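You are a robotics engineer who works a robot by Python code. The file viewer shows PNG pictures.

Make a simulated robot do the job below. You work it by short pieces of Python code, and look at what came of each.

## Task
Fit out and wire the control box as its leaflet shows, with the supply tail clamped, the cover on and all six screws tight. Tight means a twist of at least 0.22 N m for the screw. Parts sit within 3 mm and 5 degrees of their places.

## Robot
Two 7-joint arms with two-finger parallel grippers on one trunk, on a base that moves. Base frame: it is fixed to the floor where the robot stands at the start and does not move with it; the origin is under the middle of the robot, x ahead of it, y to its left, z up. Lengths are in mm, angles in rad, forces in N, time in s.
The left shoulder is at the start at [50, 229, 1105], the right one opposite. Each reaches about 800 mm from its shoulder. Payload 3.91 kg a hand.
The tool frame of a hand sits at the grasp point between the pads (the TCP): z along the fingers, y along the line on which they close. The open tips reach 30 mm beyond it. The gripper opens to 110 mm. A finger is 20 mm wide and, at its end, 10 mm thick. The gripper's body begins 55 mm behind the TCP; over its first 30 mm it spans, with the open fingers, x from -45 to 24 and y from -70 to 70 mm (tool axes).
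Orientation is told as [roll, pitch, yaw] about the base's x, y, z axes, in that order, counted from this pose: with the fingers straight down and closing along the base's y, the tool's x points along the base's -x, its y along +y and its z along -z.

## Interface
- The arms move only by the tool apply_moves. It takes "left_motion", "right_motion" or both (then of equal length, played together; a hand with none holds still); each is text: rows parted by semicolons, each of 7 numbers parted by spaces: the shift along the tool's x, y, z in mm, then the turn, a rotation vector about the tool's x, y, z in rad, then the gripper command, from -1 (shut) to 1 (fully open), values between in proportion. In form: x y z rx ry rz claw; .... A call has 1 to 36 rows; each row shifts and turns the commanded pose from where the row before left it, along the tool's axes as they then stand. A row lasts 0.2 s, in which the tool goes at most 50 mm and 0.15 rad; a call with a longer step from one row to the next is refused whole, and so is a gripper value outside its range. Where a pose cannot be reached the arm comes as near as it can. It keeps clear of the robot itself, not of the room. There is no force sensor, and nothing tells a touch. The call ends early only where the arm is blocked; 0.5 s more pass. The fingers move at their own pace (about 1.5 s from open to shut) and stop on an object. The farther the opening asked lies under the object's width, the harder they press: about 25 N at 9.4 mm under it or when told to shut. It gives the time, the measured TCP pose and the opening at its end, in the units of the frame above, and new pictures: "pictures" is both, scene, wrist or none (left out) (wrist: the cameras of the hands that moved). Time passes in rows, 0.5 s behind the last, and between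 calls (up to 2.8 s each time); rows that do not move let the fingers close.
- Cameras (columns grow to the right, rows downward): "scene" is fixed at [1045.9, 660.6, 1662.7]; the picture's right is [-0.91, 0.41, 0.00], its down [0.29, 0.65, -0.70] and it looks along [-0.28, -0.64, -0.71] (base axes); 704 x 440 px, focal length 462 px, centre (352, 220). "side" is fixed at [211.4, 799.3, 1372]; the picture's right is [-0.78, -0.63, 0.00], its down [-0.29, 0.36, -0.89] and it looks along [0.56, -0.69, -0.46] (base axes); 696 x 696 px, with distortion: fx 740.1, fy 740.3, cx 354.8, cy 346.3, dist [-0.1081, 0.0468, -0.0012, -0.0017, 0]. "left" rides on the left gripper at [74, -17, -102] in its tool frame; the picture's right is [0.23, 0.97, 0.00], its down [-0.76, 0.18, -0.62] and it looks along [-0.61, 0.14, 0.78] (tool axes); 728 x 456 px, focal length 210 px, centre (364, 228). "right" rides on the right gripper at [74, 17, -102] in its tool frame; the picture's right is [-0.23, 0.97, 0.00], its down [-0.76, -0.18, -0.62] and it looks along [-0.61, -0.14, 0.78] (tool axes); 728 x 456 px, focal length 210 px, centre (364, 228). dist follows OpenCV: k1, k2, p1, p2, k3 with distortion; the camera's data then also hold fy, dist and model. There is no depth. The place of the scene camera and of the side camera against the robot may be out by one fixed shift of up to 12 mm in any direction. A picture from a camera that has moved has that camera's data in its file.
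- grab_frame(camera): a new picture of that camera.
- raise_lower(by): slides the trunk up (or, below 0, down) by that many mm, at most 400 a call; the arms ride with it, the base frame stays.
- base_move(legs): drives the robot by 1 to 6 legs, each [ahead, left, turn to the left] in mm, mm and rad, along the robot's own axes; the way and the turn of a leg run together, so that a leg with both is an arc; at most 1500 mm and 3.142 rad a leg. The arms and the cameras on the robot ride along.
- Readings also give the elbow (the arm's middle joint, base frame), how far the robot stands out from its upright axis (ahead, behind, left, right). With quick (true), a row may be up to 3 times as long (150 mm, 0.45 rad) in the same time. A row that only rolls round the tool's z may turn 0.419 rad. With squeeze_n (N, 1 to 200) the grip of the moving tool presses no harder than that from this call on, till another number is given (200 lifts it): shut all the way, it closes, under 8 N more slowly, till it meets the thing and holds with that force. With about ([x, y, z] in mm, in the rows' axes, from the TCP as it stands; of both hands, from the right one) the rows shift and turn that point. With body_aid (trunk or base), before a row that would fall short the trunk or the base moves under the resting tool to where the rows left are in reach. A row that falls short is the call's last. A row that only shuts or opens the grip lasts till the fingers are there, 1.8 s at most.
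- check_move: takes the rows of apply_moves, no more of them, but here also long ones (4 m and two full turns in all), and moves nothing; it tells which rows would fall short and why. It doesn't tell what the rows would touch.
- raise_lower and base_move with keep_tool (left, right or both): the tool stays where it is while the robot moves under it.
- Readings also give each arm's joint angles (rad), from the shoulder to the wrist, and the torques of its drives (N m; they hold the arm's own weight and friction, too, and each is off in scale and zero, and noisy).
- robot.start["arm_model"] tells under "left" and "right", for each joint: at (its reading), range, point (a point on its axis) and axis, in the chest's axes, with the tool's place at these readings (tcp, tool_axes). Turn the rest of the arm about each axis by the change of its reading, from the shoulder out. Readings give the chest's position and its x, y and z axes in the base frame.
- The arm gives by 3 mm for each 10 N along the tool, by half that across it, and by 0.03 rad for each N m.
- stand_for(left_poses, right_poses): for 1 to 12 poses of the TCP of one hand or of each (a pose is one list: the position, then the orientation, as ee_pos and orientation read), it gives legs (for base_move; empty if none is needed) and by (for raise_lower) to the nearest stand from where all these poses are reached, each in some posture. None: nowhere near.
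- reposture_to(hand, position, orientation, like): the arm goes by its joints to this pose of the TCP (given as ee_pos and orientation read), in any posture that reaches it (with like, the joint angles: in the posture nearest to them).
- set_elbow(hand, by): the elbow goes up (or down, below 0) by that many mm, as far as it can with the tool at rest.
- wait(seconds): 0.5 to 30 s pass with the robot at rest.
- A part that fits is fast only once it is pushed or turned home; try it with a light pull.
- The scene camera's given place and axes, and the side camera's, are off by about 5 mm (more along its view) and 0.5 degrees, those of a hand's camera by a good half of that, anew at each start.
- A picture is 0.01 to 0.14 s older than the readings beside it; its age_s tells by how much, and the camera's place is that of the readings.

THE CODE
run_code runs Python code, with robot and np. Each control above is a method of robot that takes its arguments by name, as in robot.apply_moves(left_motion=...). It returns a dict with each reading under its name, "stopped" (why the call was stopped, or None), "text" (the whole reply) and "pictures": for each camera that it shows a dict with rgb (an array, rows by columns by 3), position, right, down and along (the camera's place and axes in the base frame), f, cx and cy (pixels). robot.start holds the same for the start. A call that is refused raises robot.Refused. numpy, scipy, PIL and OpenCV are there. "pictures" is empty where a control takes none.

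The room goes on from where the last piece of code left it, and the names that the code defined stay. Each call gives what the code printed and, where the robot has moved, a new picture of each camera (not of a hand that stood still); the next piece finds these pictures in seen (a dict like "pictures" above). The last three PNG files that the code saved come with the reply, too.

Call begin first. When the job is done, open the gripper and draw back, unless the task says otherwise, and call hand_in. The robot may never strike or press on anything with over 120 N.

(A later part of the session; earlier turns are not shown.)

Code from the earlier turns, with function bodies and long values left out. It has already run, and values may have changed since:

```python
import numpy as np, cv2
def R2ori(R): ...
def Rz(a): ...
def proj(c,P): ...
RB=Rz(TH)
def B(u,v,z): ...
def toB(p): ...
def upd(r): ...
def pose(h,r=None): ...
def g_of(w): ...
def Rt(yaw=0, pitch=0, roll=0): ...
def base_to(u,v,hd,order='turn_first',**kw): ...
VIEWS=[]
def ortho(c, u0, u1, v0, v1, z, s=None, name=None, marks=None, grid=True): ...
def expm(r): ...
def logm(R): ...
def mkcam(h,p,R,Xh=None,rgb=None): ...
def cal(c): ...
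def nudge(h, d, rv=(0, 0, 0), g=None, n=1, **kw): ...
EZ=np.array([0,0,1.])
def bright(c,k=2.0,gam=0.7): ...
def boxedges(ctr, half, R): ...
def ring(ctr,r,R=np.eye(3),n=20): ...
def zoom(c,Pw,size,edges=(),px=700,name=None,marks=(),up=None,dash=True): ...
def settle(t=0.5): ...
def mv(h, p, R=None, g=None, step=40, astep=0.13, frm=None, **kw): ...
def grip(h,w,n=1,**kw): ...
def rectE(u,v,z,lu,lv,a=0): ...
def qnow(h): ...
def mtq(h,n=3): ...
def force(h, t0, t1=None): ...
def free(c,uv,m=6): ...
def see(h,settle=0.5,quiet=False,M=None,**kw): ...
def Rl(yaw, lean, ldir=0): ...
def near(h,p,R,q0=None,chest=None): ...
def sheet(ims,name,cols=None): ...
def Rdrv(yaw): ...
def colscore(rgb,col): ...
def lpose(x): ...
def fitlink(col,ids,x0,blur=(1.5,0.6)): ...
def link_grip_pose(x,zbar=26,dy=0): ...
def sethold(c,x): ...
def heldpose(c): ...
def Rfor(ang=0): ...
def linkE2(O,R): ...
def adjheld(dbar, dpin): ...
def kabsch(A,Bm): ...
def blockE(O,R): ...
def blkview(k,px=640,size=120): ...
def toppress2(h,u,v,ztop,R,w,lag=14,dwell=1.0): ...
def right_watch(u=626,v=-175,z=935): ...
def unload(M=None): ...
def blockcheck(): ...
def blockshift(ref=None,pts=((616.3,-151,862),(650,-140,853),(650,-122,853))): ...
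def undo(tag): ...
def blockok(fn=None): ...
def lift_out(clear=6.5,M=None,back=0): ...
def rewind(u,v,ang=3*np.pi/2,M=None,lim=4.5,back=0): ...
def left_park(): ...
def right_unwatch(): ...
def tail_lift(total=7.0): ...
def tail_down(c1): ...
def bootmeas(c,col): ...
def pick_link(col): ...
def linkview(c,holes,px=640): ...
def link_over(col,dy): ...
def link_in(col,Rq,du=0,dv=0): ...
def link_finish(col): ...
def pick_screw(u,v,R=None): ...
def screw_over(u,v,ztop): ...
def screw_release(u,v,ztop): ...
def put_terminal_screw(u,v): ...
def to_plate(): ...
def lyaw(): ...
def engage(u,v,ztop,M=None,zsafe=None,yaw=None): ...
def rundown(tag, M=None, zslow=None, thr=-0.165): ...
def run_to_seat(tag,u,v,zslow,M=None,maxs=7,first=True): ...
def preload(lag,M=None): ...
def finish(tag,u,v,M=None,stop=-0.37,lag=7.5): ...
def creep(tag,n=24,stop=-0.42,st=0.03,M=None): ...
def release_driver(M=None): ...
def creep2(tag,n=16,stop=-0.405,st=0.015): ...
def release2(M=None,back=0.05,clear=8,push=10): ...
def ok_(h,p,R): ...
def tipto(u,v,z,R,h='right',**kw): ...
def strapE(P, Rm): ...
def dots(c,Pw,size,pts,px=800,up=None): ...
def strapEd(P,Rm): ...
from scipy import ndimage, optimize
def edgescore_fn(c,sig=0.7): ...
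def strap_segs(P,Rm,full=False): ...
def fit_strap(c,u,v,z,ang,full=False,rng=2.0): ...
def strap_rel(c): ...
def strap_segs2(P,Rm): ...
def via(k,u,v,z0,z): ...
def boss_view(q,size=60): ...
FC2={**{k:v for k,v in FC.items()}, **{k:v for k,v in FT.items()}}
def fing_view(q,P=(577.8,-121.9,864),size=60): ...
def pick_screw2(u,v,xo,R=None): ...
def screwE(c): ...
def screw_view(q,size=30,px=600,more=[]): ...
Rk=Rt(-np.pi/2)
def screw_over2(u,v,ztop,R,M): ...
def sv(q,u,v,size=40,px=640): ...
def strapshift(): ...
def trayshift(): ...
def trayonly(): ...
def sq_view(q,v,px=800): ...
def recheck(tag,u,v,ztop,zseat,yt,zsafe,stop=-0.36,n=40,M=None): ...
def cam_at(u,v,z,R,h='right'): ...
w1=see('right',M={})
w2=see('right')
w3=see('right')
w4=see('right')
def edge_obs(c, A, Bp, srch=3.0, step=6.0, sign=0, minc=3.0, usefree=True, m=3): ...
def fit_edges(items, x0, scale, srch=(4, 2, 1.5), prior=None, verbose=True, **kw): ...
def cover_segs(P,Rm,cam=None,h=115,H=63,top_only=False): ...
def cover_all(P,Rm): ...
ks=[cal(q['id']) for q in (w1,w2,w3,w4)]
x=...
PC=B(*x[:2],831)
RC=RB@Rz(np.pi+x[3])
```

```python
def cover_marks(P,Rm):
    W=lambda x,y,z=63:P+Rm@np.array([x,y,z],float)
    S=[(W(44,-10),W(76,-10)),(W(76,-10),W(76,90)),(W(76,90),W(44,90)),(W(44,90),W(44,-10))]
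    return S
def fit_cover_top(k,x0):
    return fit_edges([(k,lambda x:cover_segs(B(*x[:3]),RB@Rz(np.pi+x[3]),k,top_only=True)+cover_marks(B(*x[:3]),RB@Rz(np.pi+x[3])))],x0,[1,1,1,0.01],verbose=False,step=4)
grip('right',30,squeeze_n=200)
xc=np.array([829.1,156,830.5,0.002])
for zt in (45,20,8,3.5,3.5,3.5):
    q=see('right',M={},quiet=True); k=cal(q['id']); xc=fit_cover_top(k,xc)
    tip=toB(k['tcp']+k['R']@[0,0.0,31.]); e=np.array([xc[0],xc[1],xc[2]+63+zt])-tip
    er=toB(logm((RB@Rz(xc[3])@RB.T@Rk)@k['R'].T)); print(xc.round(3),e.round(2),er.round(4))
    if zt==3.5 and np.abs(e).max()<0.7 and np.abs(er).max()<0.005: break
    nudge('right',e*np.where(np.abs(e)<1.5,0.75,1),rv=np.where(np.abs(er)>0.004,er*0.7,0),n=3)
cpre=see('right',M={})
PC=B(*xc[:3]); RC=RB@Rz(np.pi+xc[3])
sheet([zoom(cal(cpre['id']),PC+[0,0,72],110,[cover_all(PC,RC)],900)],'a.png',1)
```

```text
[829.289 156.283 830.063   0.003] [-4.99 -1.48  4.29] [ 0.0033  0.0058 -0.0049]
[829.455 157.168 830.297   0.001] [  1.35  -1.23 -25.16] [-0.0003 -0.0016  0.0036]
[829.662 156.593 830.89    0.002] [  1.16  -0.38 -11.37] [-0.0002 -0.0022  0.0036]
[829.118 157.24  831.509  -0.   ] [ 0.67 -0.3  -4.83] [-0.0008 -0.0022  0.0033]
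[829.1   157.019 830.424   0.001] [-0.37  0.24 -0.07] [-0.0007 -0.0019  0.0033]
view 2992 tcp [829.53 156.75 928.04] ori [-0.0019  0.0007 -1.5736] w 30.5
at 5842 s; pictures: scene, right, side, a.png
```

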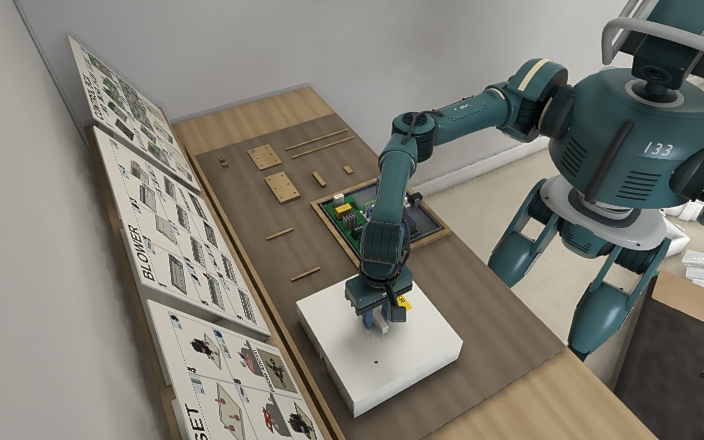

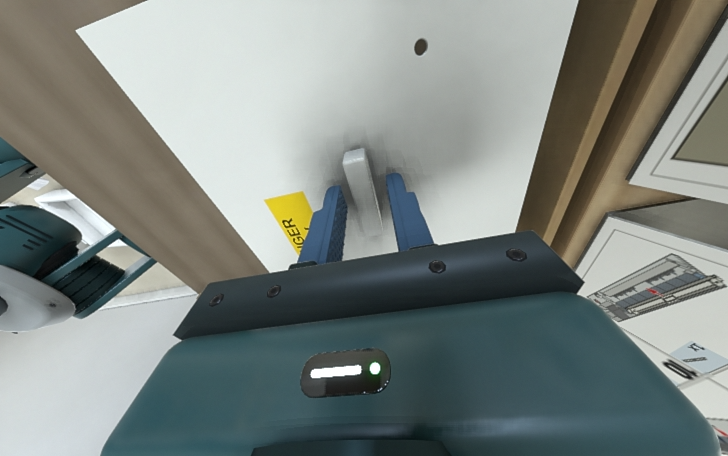

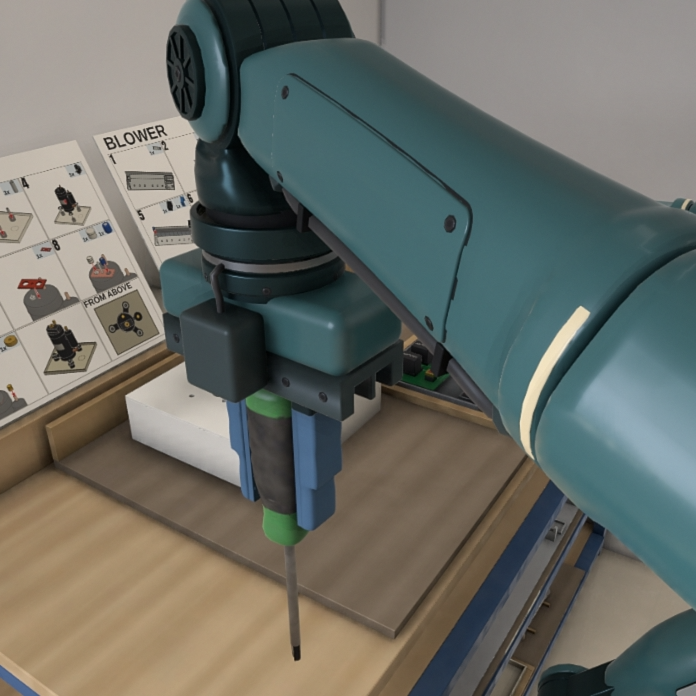

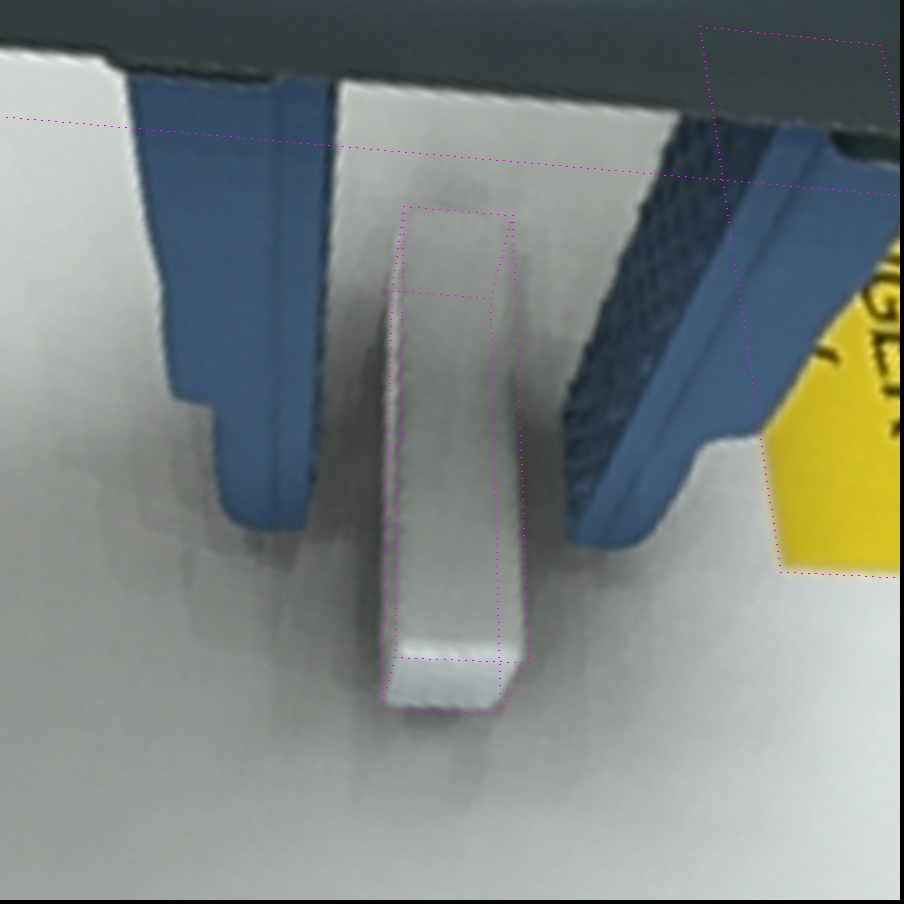

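```python
def inhand(k,x0=None,verbose=False):
    # cover pose in the right tool frame, from its top outline, label and knob end
    x0=np.zeros(6) if x0 is None else x0
    def pose_(x):
        Rm=k['R']@expm(np.array(x[3:6]))@COV['Rp']; top=k['tcp']+k['R']@(COV['top']+x[:3]); return top-Rm@[0,0,63],Rm
    def sg(x):
        P,Rm=pose_(x); S=cover_segs(P,Rm,k,top_only=True)+cover_marks(P,Rm)
        return S
    x=fit_edges([(k,sg)],x0,[1,1,1,.01,.01,.01],verbose=verbose,step=4,prior=[3,3,3,.03,.03,.03])
    return x,pose_(x)
t0=mtq('right',3)
grip('right',0,squeeze_n=200); settle(0.5); g0=see('right',M={}); k=cal(g0['id']); xc=fit_cover_top(k,xc); print(xc.round(3))
COV=dict(top=k['R'].T@(B(*xc[:3])+[0,0,63]-k['tcp']),Rp=k['R'].T@RB@Rz(np.pi+xc[3])); print(COV['top'].round(2))
print(inhand(k,verbose=True)[0].round(3))
nudge('right',(0,0,6),n=4); nudge('right',(0,0,7),n=3); g1=see('right',M={}); print(inhand(cal(g1['id']),verbose=True)[0].round(3),force('right',t0).round(1))
upd(robot.wait(seconds=5)); g2=see('right',M={}); print(inhand(cal(g2['id']),verbose=True)[0].round(3))
```

```text
view 2993 tcp [829.43 156.76 927.99] ori [-0.0021  0.0007 -1.5733] w 13.7 
[829.345 157.028 830.369  -0.002]
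[ 0.25 -0.01 34.63]
  edges 0.0:9(+0.01) 0.1:45(-0.01) 0.3:34(+0.00) 0.4:7(-0.53) 0.5:17(+0.00) 0.7:7(-0.09) mad 0.02
[ 0.255 -0.514 -0.103 -0.006 -0.001 -0.001]
view 2994 tcp [830.91 155.86 940.72] ori [-0.0013 -0.0003 -1.574 ] w 13.7 
  edges 0.0:9(-0.00) 0.1:45(+0.00) 0.3:34(+0.00) 0.4:7(-0.51) 0.5:17(+0.00) 0.7:7(-0.10) mad 0.00
[ 0.22  -0.468 -0.108 -0.005 -0.001 -0.   ] [ 0.2  0.4 -1.9]
view 2995 tcp [830.9  155.76 940.52] ori [-0.0014 -0.0003 -1.5741] w 13.7 
  edges 0.0:9(+0.01) 0.1:45(-0.01) 0.3:34(-0.01) 0.4:8(-0.48) 0.5:17(-0.01) 0.7:7(-0.09) mad 0.01
[ 0.202 -0.474 -0.113 -0.005 -0.001  0.   ]
at 5853 s; pictures: scene, right, side
```

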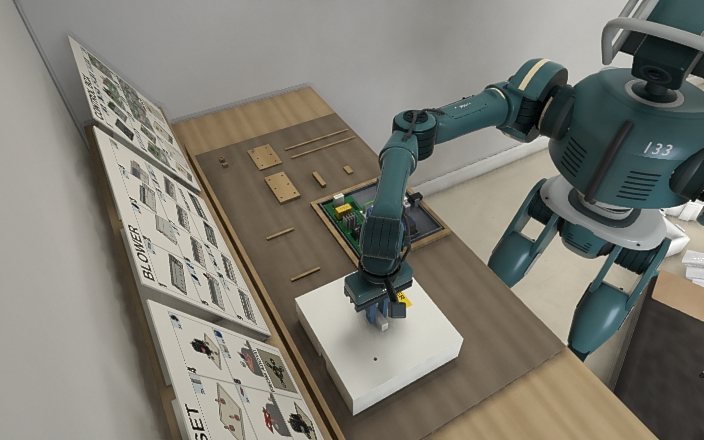

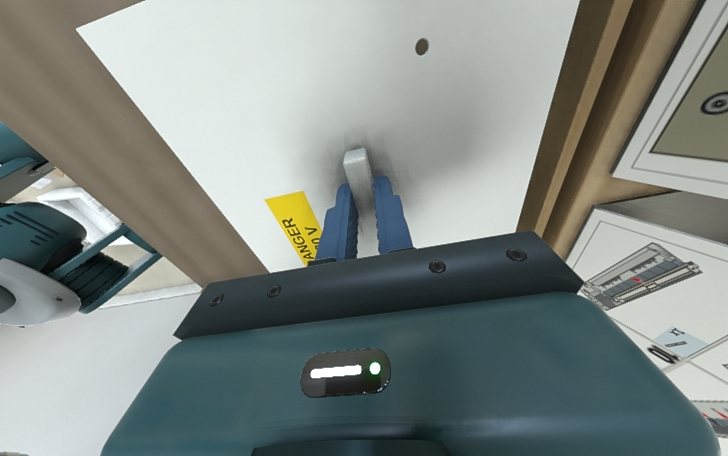

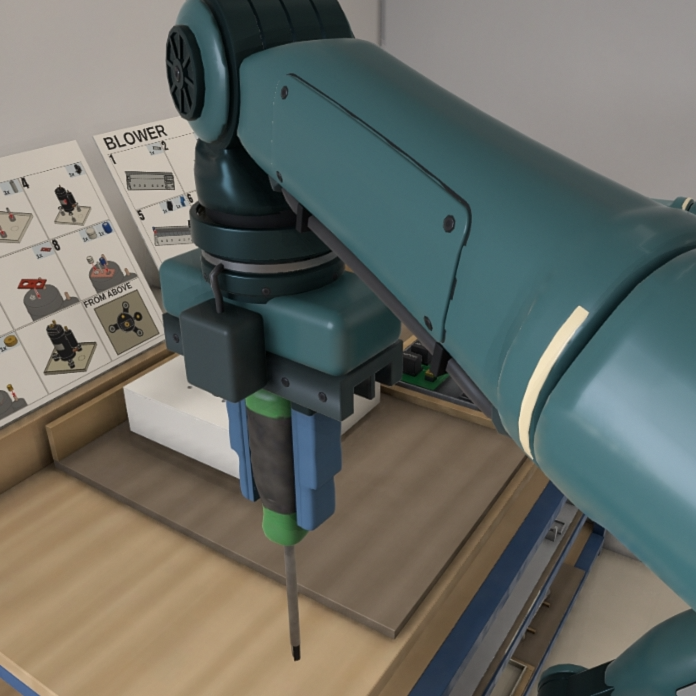

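```python
COV['x0']=inhand(cal(g0['id']))[0]
mv('right',B(825,156,1025),Rk,step=20)
mv('right',B(700,110,1030),Rk,step=25)
print(qnow('right').round(2), np.round(robot.start['arm_model']['right']['range'],2).tolist())
print(ok_('right',B(690,60,1030),Rt(-np.pi)))
mv('right',B(690,60,1030),Rt(-np.pi),step=25,astep=0.09); print(qnow('right').round(2))
print(ok_('right',B(690,20,1030),Rt(-1.5*np.pi)))
g3=see('right',M={}); print((inhand(cal(g3['id']))[0]-COV['x0']).round(3))
```

```text
[ 1.76  0.68 -1.46  1.66 -1.4   1.79 -0.27] [[-1.15, 2.97], [-0.4, 2.57], [-2.57, 2.57], [0.03, 2.51], [-2.86, 2.86], [-2.01, 2.01], [-3.0, 3.0]]
every row is in reach
[ 1.81  0.85 -1.52  1.78 -1.36  1.76  1.25]
every row is in reach
view 2996 tcp [ 687.92   59.01 1028.93] ori [ 0.0001  0.0004 -3.138 ] w 13.7 
[-0.183  0.037 -0.007  0.002  0.001  0.002]
at 5862 s; pictures: scene, right, side
```

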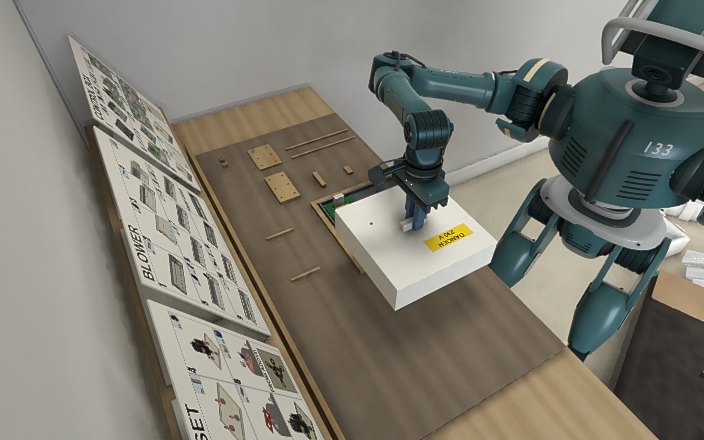

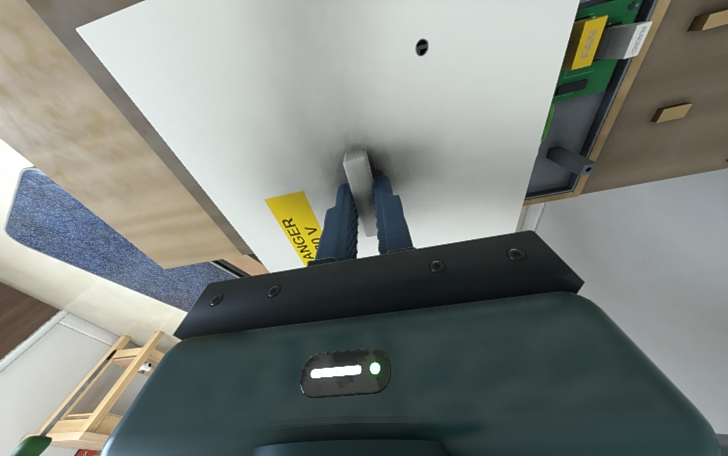

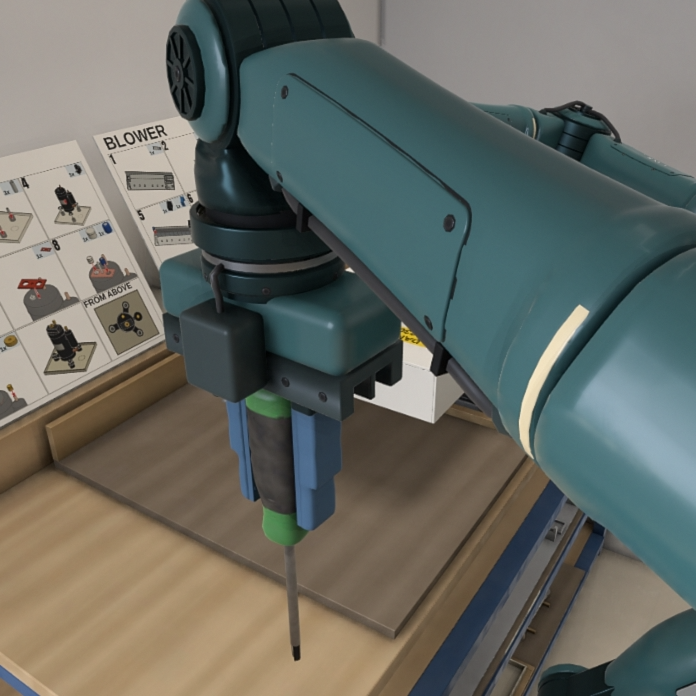

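```python
r=base_to(203,140,0)
r=base_to(207,50,0)
print(toB(pose('right')[0]),toB(pose('left')[0]))
Rf=Rt(-1.5*np.pi)
mv('right',B(660,-280,1030),Rt(-np.pi-0.6),step=25,astep=0.09)
mv('right',B(660,-400,1030),Rf,step=25,astep=0.09); print(qnow('right').round(2))
g3=see('right',M={}); print((inhand(cal(g3['id']))[0]-COV['x0']).round(3))
for z in (935,1000): print(near('right',B(648,-122,z),Rf))
```

```text
base uv [202.8 136.5] hd -0.005 stop None out [539.0, 295.0, 544.0, 511.0] chest [ 185.  158. 1104.]
base uv [202.9  51.2] hd 0.0 stop None out [540.0, 295.0, 545.0, 512.0] chest [ 198.   74. 1105.]
[ 652.45361847 -166.39824443 1030.5       ] [ 595.2950944   338.87514011 1139.1       ]
[ 1.85  1.22 -1.56  1.5  -1.49  1.84  1.86]
view 2997 tcp [ 657.78 -397.77 1031.59] ori [-0.003  -0.0018  1.5701] w 13.7 
[ 0.035  0.019  0.029  0.002 -0.001  0.001]
  q [ 1.68  0.77 -1.64  1.85 -1.49  1.56  2.65] margin 0.35 elbow [ 490. -378. 1128.] wrist [ 648. -122. 1125.]
[ 1.68308962  0.76538529 -1.64110137  1.85052254 -1.49109956  1.55590033  2.65262067]
  q [ 1.79  0.75 -1.57  1.81 -1.38  1.68  2.64] margin 0.33 elbow [ 488. -374. 1154.] wrist [ 648. -122. 1190.]
[ 1.78705653  0.75129313 -1.56893263  1.81208965 -1.38106329  1.67761689  2.6420332 ]
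at 5871 s; pictures: scene, right, left, side
```

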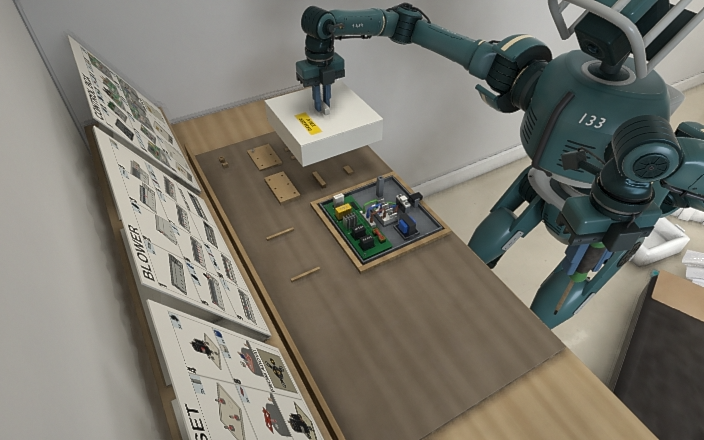

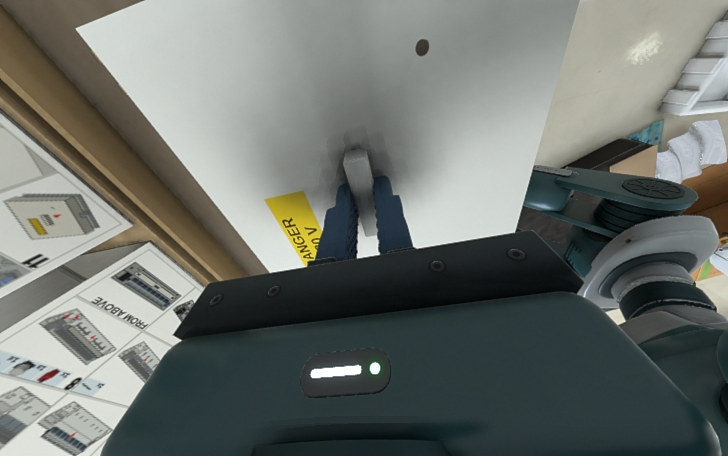

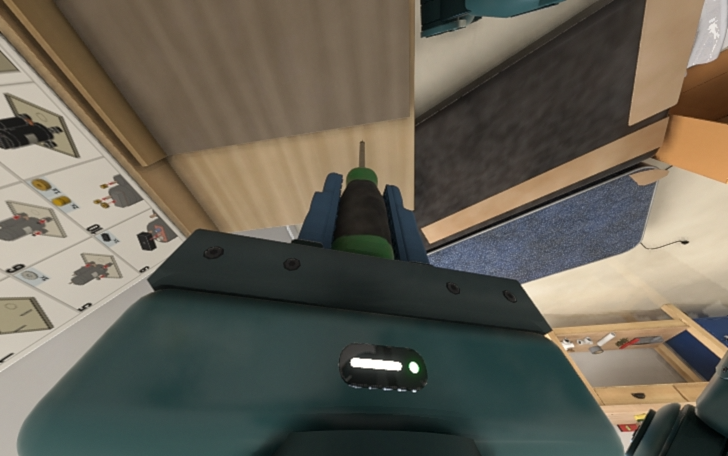

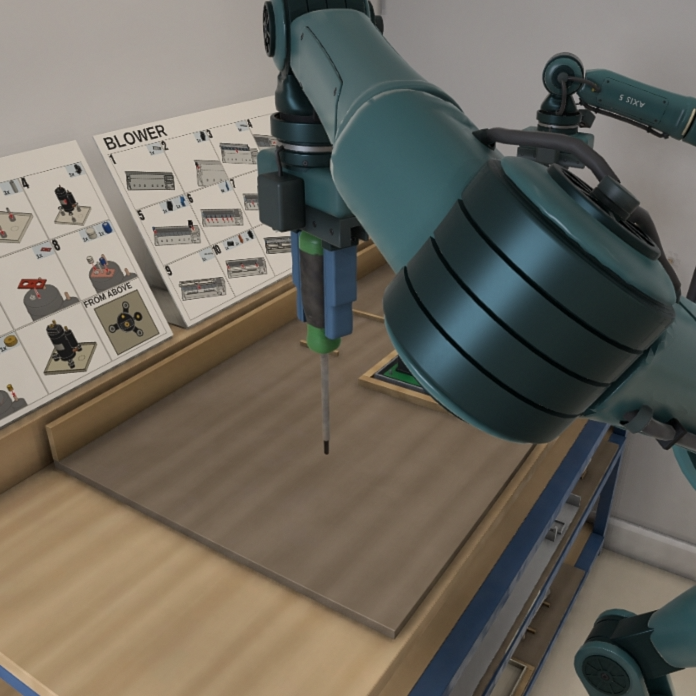

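```python
Rw=Rl(-0.3,0.25,-0.3)
pw=cam_at(440,85,1085,Rw,'left'); print(toB(pw),toB(pw+Rw@[0,0,156]))
mv('left',B(600,220,1080),Rdrv(0.2),step=30)
print(ok_('left',pw,Rw))
mv('left',pw,Rw,step=25); lw=see('left',M=FC2); print(qnow('left').round(2))
k=cal(lw['id'])
def frame_segs(x=None):
    # outer and inner top edges of the wooden frame: centre u,v, angle, top z, inner half, width
    u,v,a,z,hi,w=FR if x is None else x
    W=lambda x_,y_,z_:B(u,v,0)+RB@Rz(a)@np.array([x_,y_,z_]); ho=hi+w
    return [(W(-ho,ho,z),W(-ho,14,z)),(W(-ho,-22,z),W(-ho,-ho,z)),(W(-ho,ho,z),W(ho,ho,z)),(W(-hi,hi,z),W(-hi,14,z)),(W(-hi,-30,z),W(-hi,-hi,z)),(W(-hi,hi,z),W(hi,hi,z)),
            (W(ho,ho,z),W(ho,hi-30,z)),(W(-ho,-ho,z),W(-hi+30,-ho,z))]
FR=[648,-122.2,0,840,115.6,12]
sheet([zoom(bright(k,1.2,0.85),B(600,-70,840),260,[frame_segs(),rectE(648,-122,846.5,222,222)],1400,up=EZ)],'a.png',1)
```

```text
[ 537.62912151   72.59455093 1004.47882597] [574.50035016  61.18894334 853.32848818]
every row is in reach
view 2998 tcp [ 538.94   71.01 1003.55] ori [-0.003  -0.2497 -0.3026] w 29.1 lm 1/2 med 0.61 dev [-0.54  0.09 -0.52]
[ 2.18  0.37 -1.83  2.17 -1.35  1.21 -1.7 ]
at 5877 s; pictures: scene, left, side, a.png
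```

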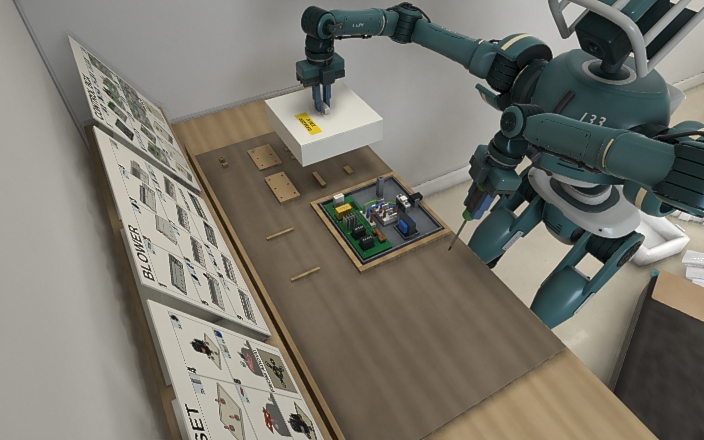

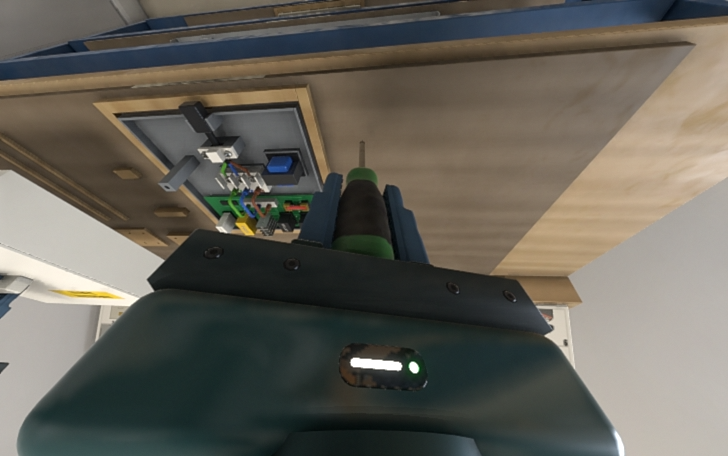

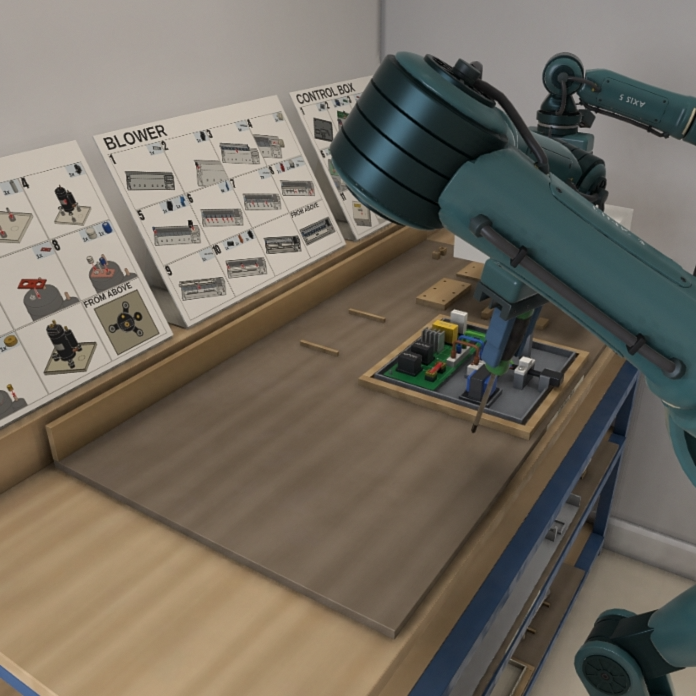

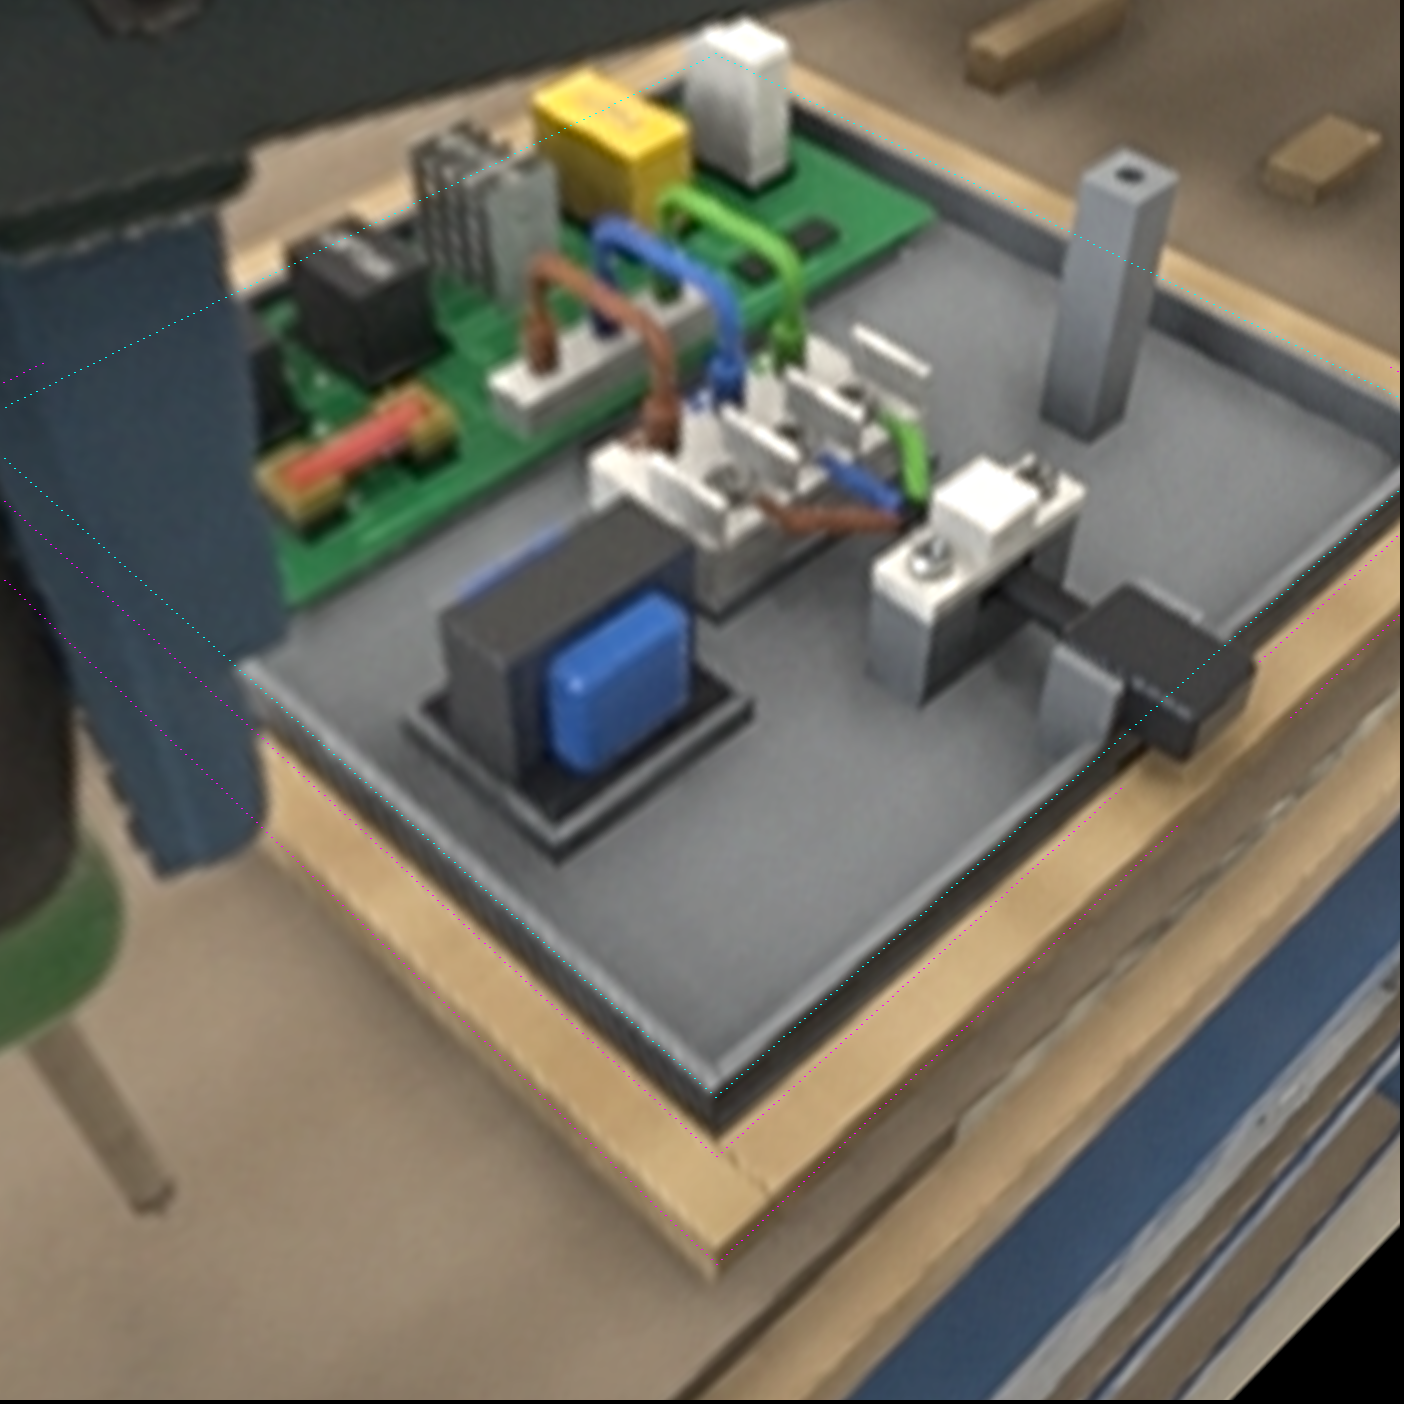

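```python
pts=[B(533,v,z) for v in np.linspace(-237,-7,12) for z in (840,850,910)]+[B(u,-7,z) for u in np.linspace(533,763,12) for z in (840,850,910)]
best=[]
for cu in (430,460,490):
  for cv in (30,60,90):
    for yaw in (-0.1,0.1,0.3,0.5):
      for lean in (0.2,0.35,0.5):
        R=Rl(yaw,lean,yaw); cz=850+(156+102)*np.cos(lean)-74*np.sin(lean)
        p=cam_at(cu,cv,cz,R,'left'); tip=toB(p+R@[0,0,156])
        if tip[1]<40: continue
        c=mkcam('left',p,R); c['hand']='left'; c['w']=29
        uv=proj(c,np.array(pts)); n=sum(free(c,q,5) for q in uv)
        best.append((n,cu,cv,yaw,lean,round(cz),tip.round(0).tolist()))
best.sort(reverse=True); print(len(pts)); [print(b) for b in best[:12]]
```

```text
72
(60, 460, 90, -0.1, 0.2, 1088, [585.0, 95.0, 850.0])
(60, 430, 90, -0.1, 0.2, 1088, [555.0, 95.0, 850.0])
(60, 430, 60, 0.1, 0.2, 1088, [551.0, 89.0, 850.0])
(59, 430, 90, -0.1, 0.35, 1067, [589.0, 91.0, 850.0])
(56, 430, 90, 0.1, 0.2, 1088, [551.0, 119.0, 850.0])
(56, 430, 60, -0.1, 0.35, 1067, [589.0, 61.0, 850.0])
(56, 430, 30, 0.1, 0.2, 1088, [551.0, 59.0, 850.0])
(54, 460, 60, -0.1, 0.2, 1088, [585.0, 65.0, 850.0])
(53, 430, 60, 0.1, 0.35, 1067, [585.0, 93.0, 850.0])
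(52, 490, 90, -0.1, 0.2, 1088, [615.0, 95.0, 850.0])
(52, 430, 90, -0.1, 0.5, 1041, [619.0, 88.0, 850.0])
(52, 430, 60, -0.1, 0.2, 1088, [555.0, 65.0, 850.0])
at 5877 s; pictures: none, as the robot has not moved
```

```python
Rw=Rl(0.02,0.2,0.02); pw=cam_at(440,80,1090,Rw,'left'); print(toB(pw+Rw@[0,0,156]),ok_('left',pw,Rw))
mv('left',pw,Rw,step=20); lw=see('left',M={}); k=cal(lw['id'])
def movecam(k,x,ctr=None):
    # shift the camera by x[:3] and turn it by x[3:6] (bench axes) about the box centre
    ctr=B(648,-122,846) if ctr is None else ctr; Q=expm(RB@np.array(x[3:6])); d=dict(k)
    d['position']=ctr+Q@(k['position']-ctr)+RB@np.array(x[:3])
    for n in ('right','down','along'): d[n]=Q@k[n]
    d['tcp']=ctr+Q@(k['tcp']-ctr)+RB@np.array(x[:3]); d['R']=Q@k['R']
    return d
def tray_segs(x=None):
    W=lambda a,b,z:B(648+a,-121.9+b,z); zt=846.5
    return [(W(-111,109,zt),W(-111,18,zt)),(W(-111,-28,zt),W(-111,-109,zt)),(W(-109,111,zt),W(109,111,zt)),
            (W(-108,106,zt),W(-108,18,zt)),(W(-108,-28,zt),W(-108,-106,zt)),(W(-106,108,zt),W(106,108,zt)),
            (W(-106,-108,zt),W(-62,-108,zt)),(W(-30,-108,zt),W(60,-108,zt)),(W(108,106,zt),W(108,70,zt)),
            (W(-52,-77,838),W(-52,-77,894)),(W(-38,-63,842),W(-38,-63,894))]
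edge_obs(k,*tray_segs()[0])
xk=fit_edges([(lambda x:movecam(k,x),tray_segs)],np.zeros(6),[1,1,1,.01,.01,.01],srch=(1.2,1.0,0.9),prior=[1.5,1.5,1.5,.004,.004,.004],step=8); print(xk.round(4))
kw_=movecam(k,xk)
sheet([zoom(bright(kw_,1.3,0.8),B(u,v,843),80,[frame_segs(),tray_segs()],660,up=EZ) for u,v in ((537,-11),(537,-225),(745,-11))],'a.png',3)
```

```text
[563.41688127  99.47206736 851.8443534 ] every row is in reach
view 2999 tcp [ 531.11   99.29 1005.48] ori [ 0.0022 -0.1994  0.0207] w 29.1 
  edges 0.0:11(-0.10) 0.1:9(-0.10) 0.2:27(+0.00) 0.3:11(+0.10) 0.4:9(+0.10) 0.5:26(+0.10) 0.6:5(+0.09) 0.7:9(-0.01) 0.8:4(-0.02) 0.9:7(-0.31) 0.10:6(+0.45) mad 0.10
[-0.8714  1.613   0.5247  0.0028  0.0031  0.0022]
at 5879 s; pictures: scene, left, side, a.png
```

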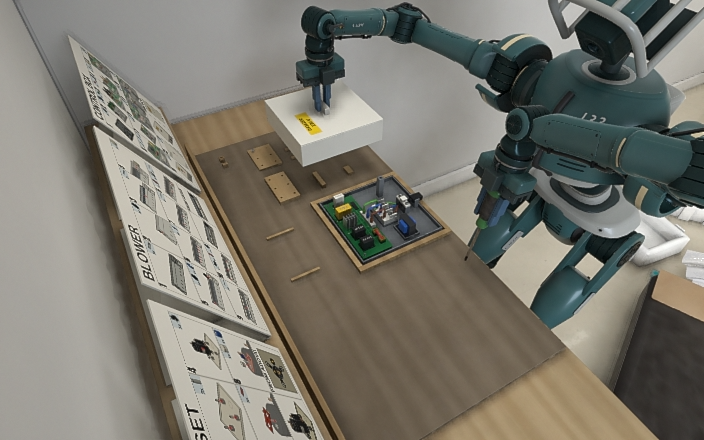

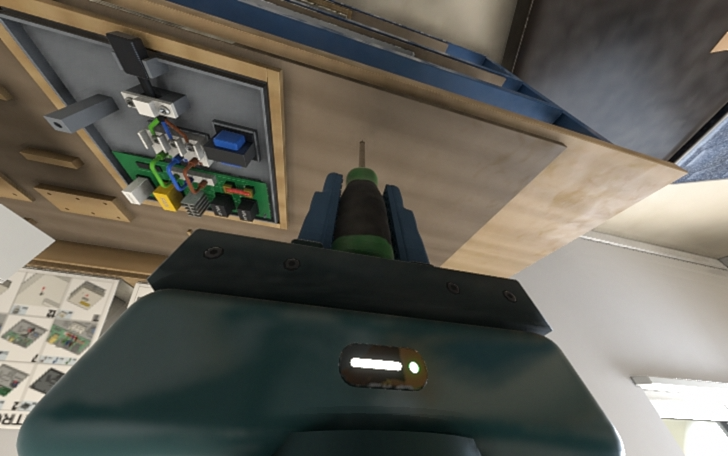

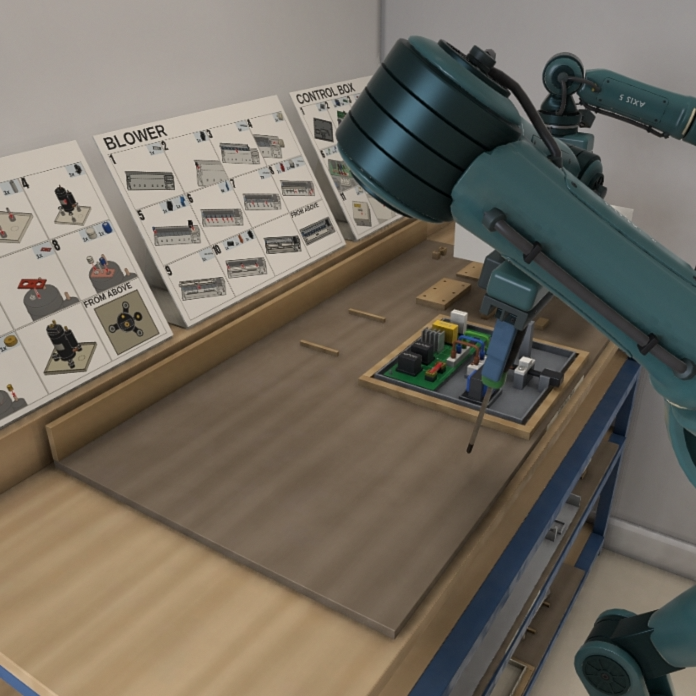

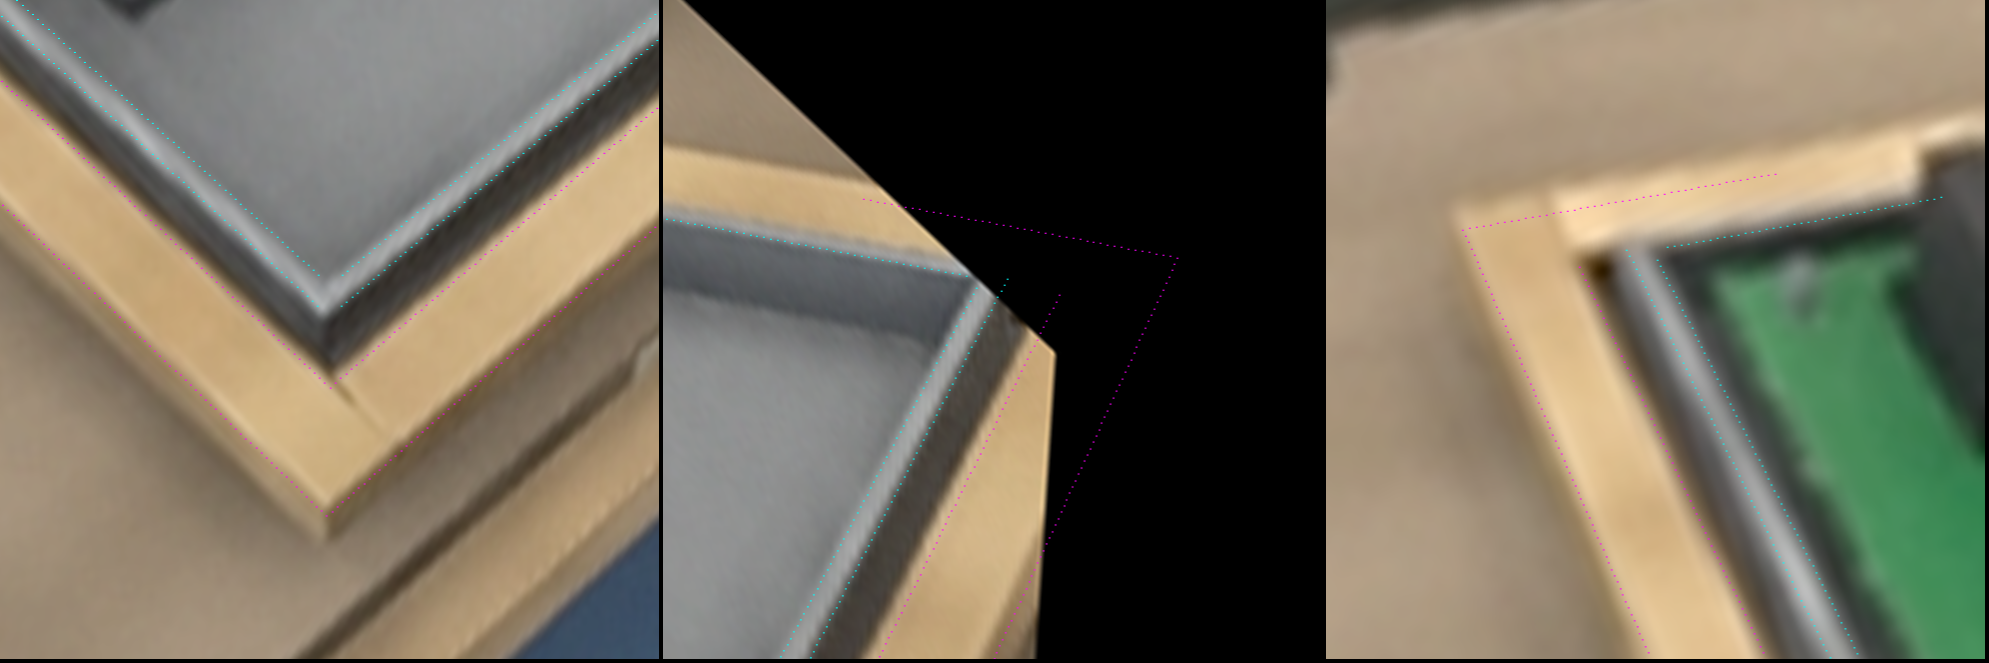

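```python
Rw=Rl(-0.1,0.2,-0.1); pw=cam_at(436,85,1090,Rw,'left')
mv('left',pw,Rw,step=20); settle(1.0); lw=see('left',M={}); k=cal(lw['id']); edge_obs(k,*tray_segs()[0])
xk=fit_edges([(lambda x:movecam(k,x),tray_segs)],np.array([-0.8,1.2,0.3,0,0,0]),[1,1,1,.01,.01,.01],srch=(1.2,1.0,0.9),prior=[1.5,1.5,1.5,.004,.004,.004],step=8); print(xk.round(4))
KW=movecam(k,xk)
xf=fit_edges([(KW,lambda x:frame_segs([x[0],x[1],x[2],x[3],115.6,12]))],[648,-122,0,841.5],[1,1,.01,1],srch=(1.5,1.2,1),step=8,prior=[2,2,.01,2]); print(xf.round(3))
FR=[xf[0],xf[1],xf[2],xf[3],115.6,12]
ims=[zoom(bright(KW,1.3,0.8),B(u,v,843),80,[frame_segs(),tray_segs()],660,up=EZ) for u,v in ((537,-11),(537,-225),(745,-11))]
def lview():
    q=see('left',M={},quiet=True); d=dict(KW); d['rgb']=VIEWS[q['id']]['rgb']; d.pop('lin',None); d['id']=q['id']; return d
def rcover(k):   # cover pose from the right hand's readings
    Rm=k['R']@COV['Rp']; return k['tcp']+k['R']@COV['top']-Rm@[0,0,63],Rm
def cover_goal(u,v,z,ang=0):
    R=RB@Rz(ang)@COV['Rp'].T; return B(u,v,z+63)-R@COV['top'],R
p,R=cover_goal(648,-121.9,922); print(R2ori(RB.T@R).round(4))
mv('right',p+[0,0,8],R,step=20); mv('right',p,R)
rk=cal(see('right',M={})['id']); P,Rm=rcover(rk); print(toB(P).round(2),logm(RB.T@Rm).round(4))
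kl=lview()
sheet(ims,'a.png',3); sheet([zoom(bright(kl,1.1,0.9),B(600,-70,890),380,[cover_all(P,Rm),tray_segs()],1300,up=EZ)],'b.png',1)
```

```text
view 3000 tcp [ 529.8    92.05 1004.18] ori [-0.0005 -0.2041 -0.0936] w 29.1 
  edges 0.0:11(-0.08) 0.1:10(-0.09) 0.2:22(-0.04) 0.3:11(+0.12) 0.4:9(+0.11) 0.5:23(+0.10) 0.6:5(-0.00) 0.7:9(+0.00) 0.8:3(+0.01) 0.9:7(-0.30) 0.10:6(+0.40) mad 0.09
[-0.9224  2.0026  1.9091  0.0028  0.0023  0.0014]
  edges 0.0:14(+0.00) 0.1:13(-0.10) 0.2:20(+0.00) 0.3:12(+0.05) 0.4:10(+0.00) 0.5:22(+0.00) 0.7:5(+0.01) mad 0.01
[ 647.958 -122.04     0.004  842.684]
[-0.0021  0.0007  1.5701]
view 3001 tcp [ 646.84 -122.68 1019.53] ori [-0.002   0.0024  1.5694] w 13.7 
[ 646.91 -123.11  921.91] [-0.0017  0.0002 -0.0007]
at 5887 s; pictures: scene, right, left, side, a.png, b.png
```

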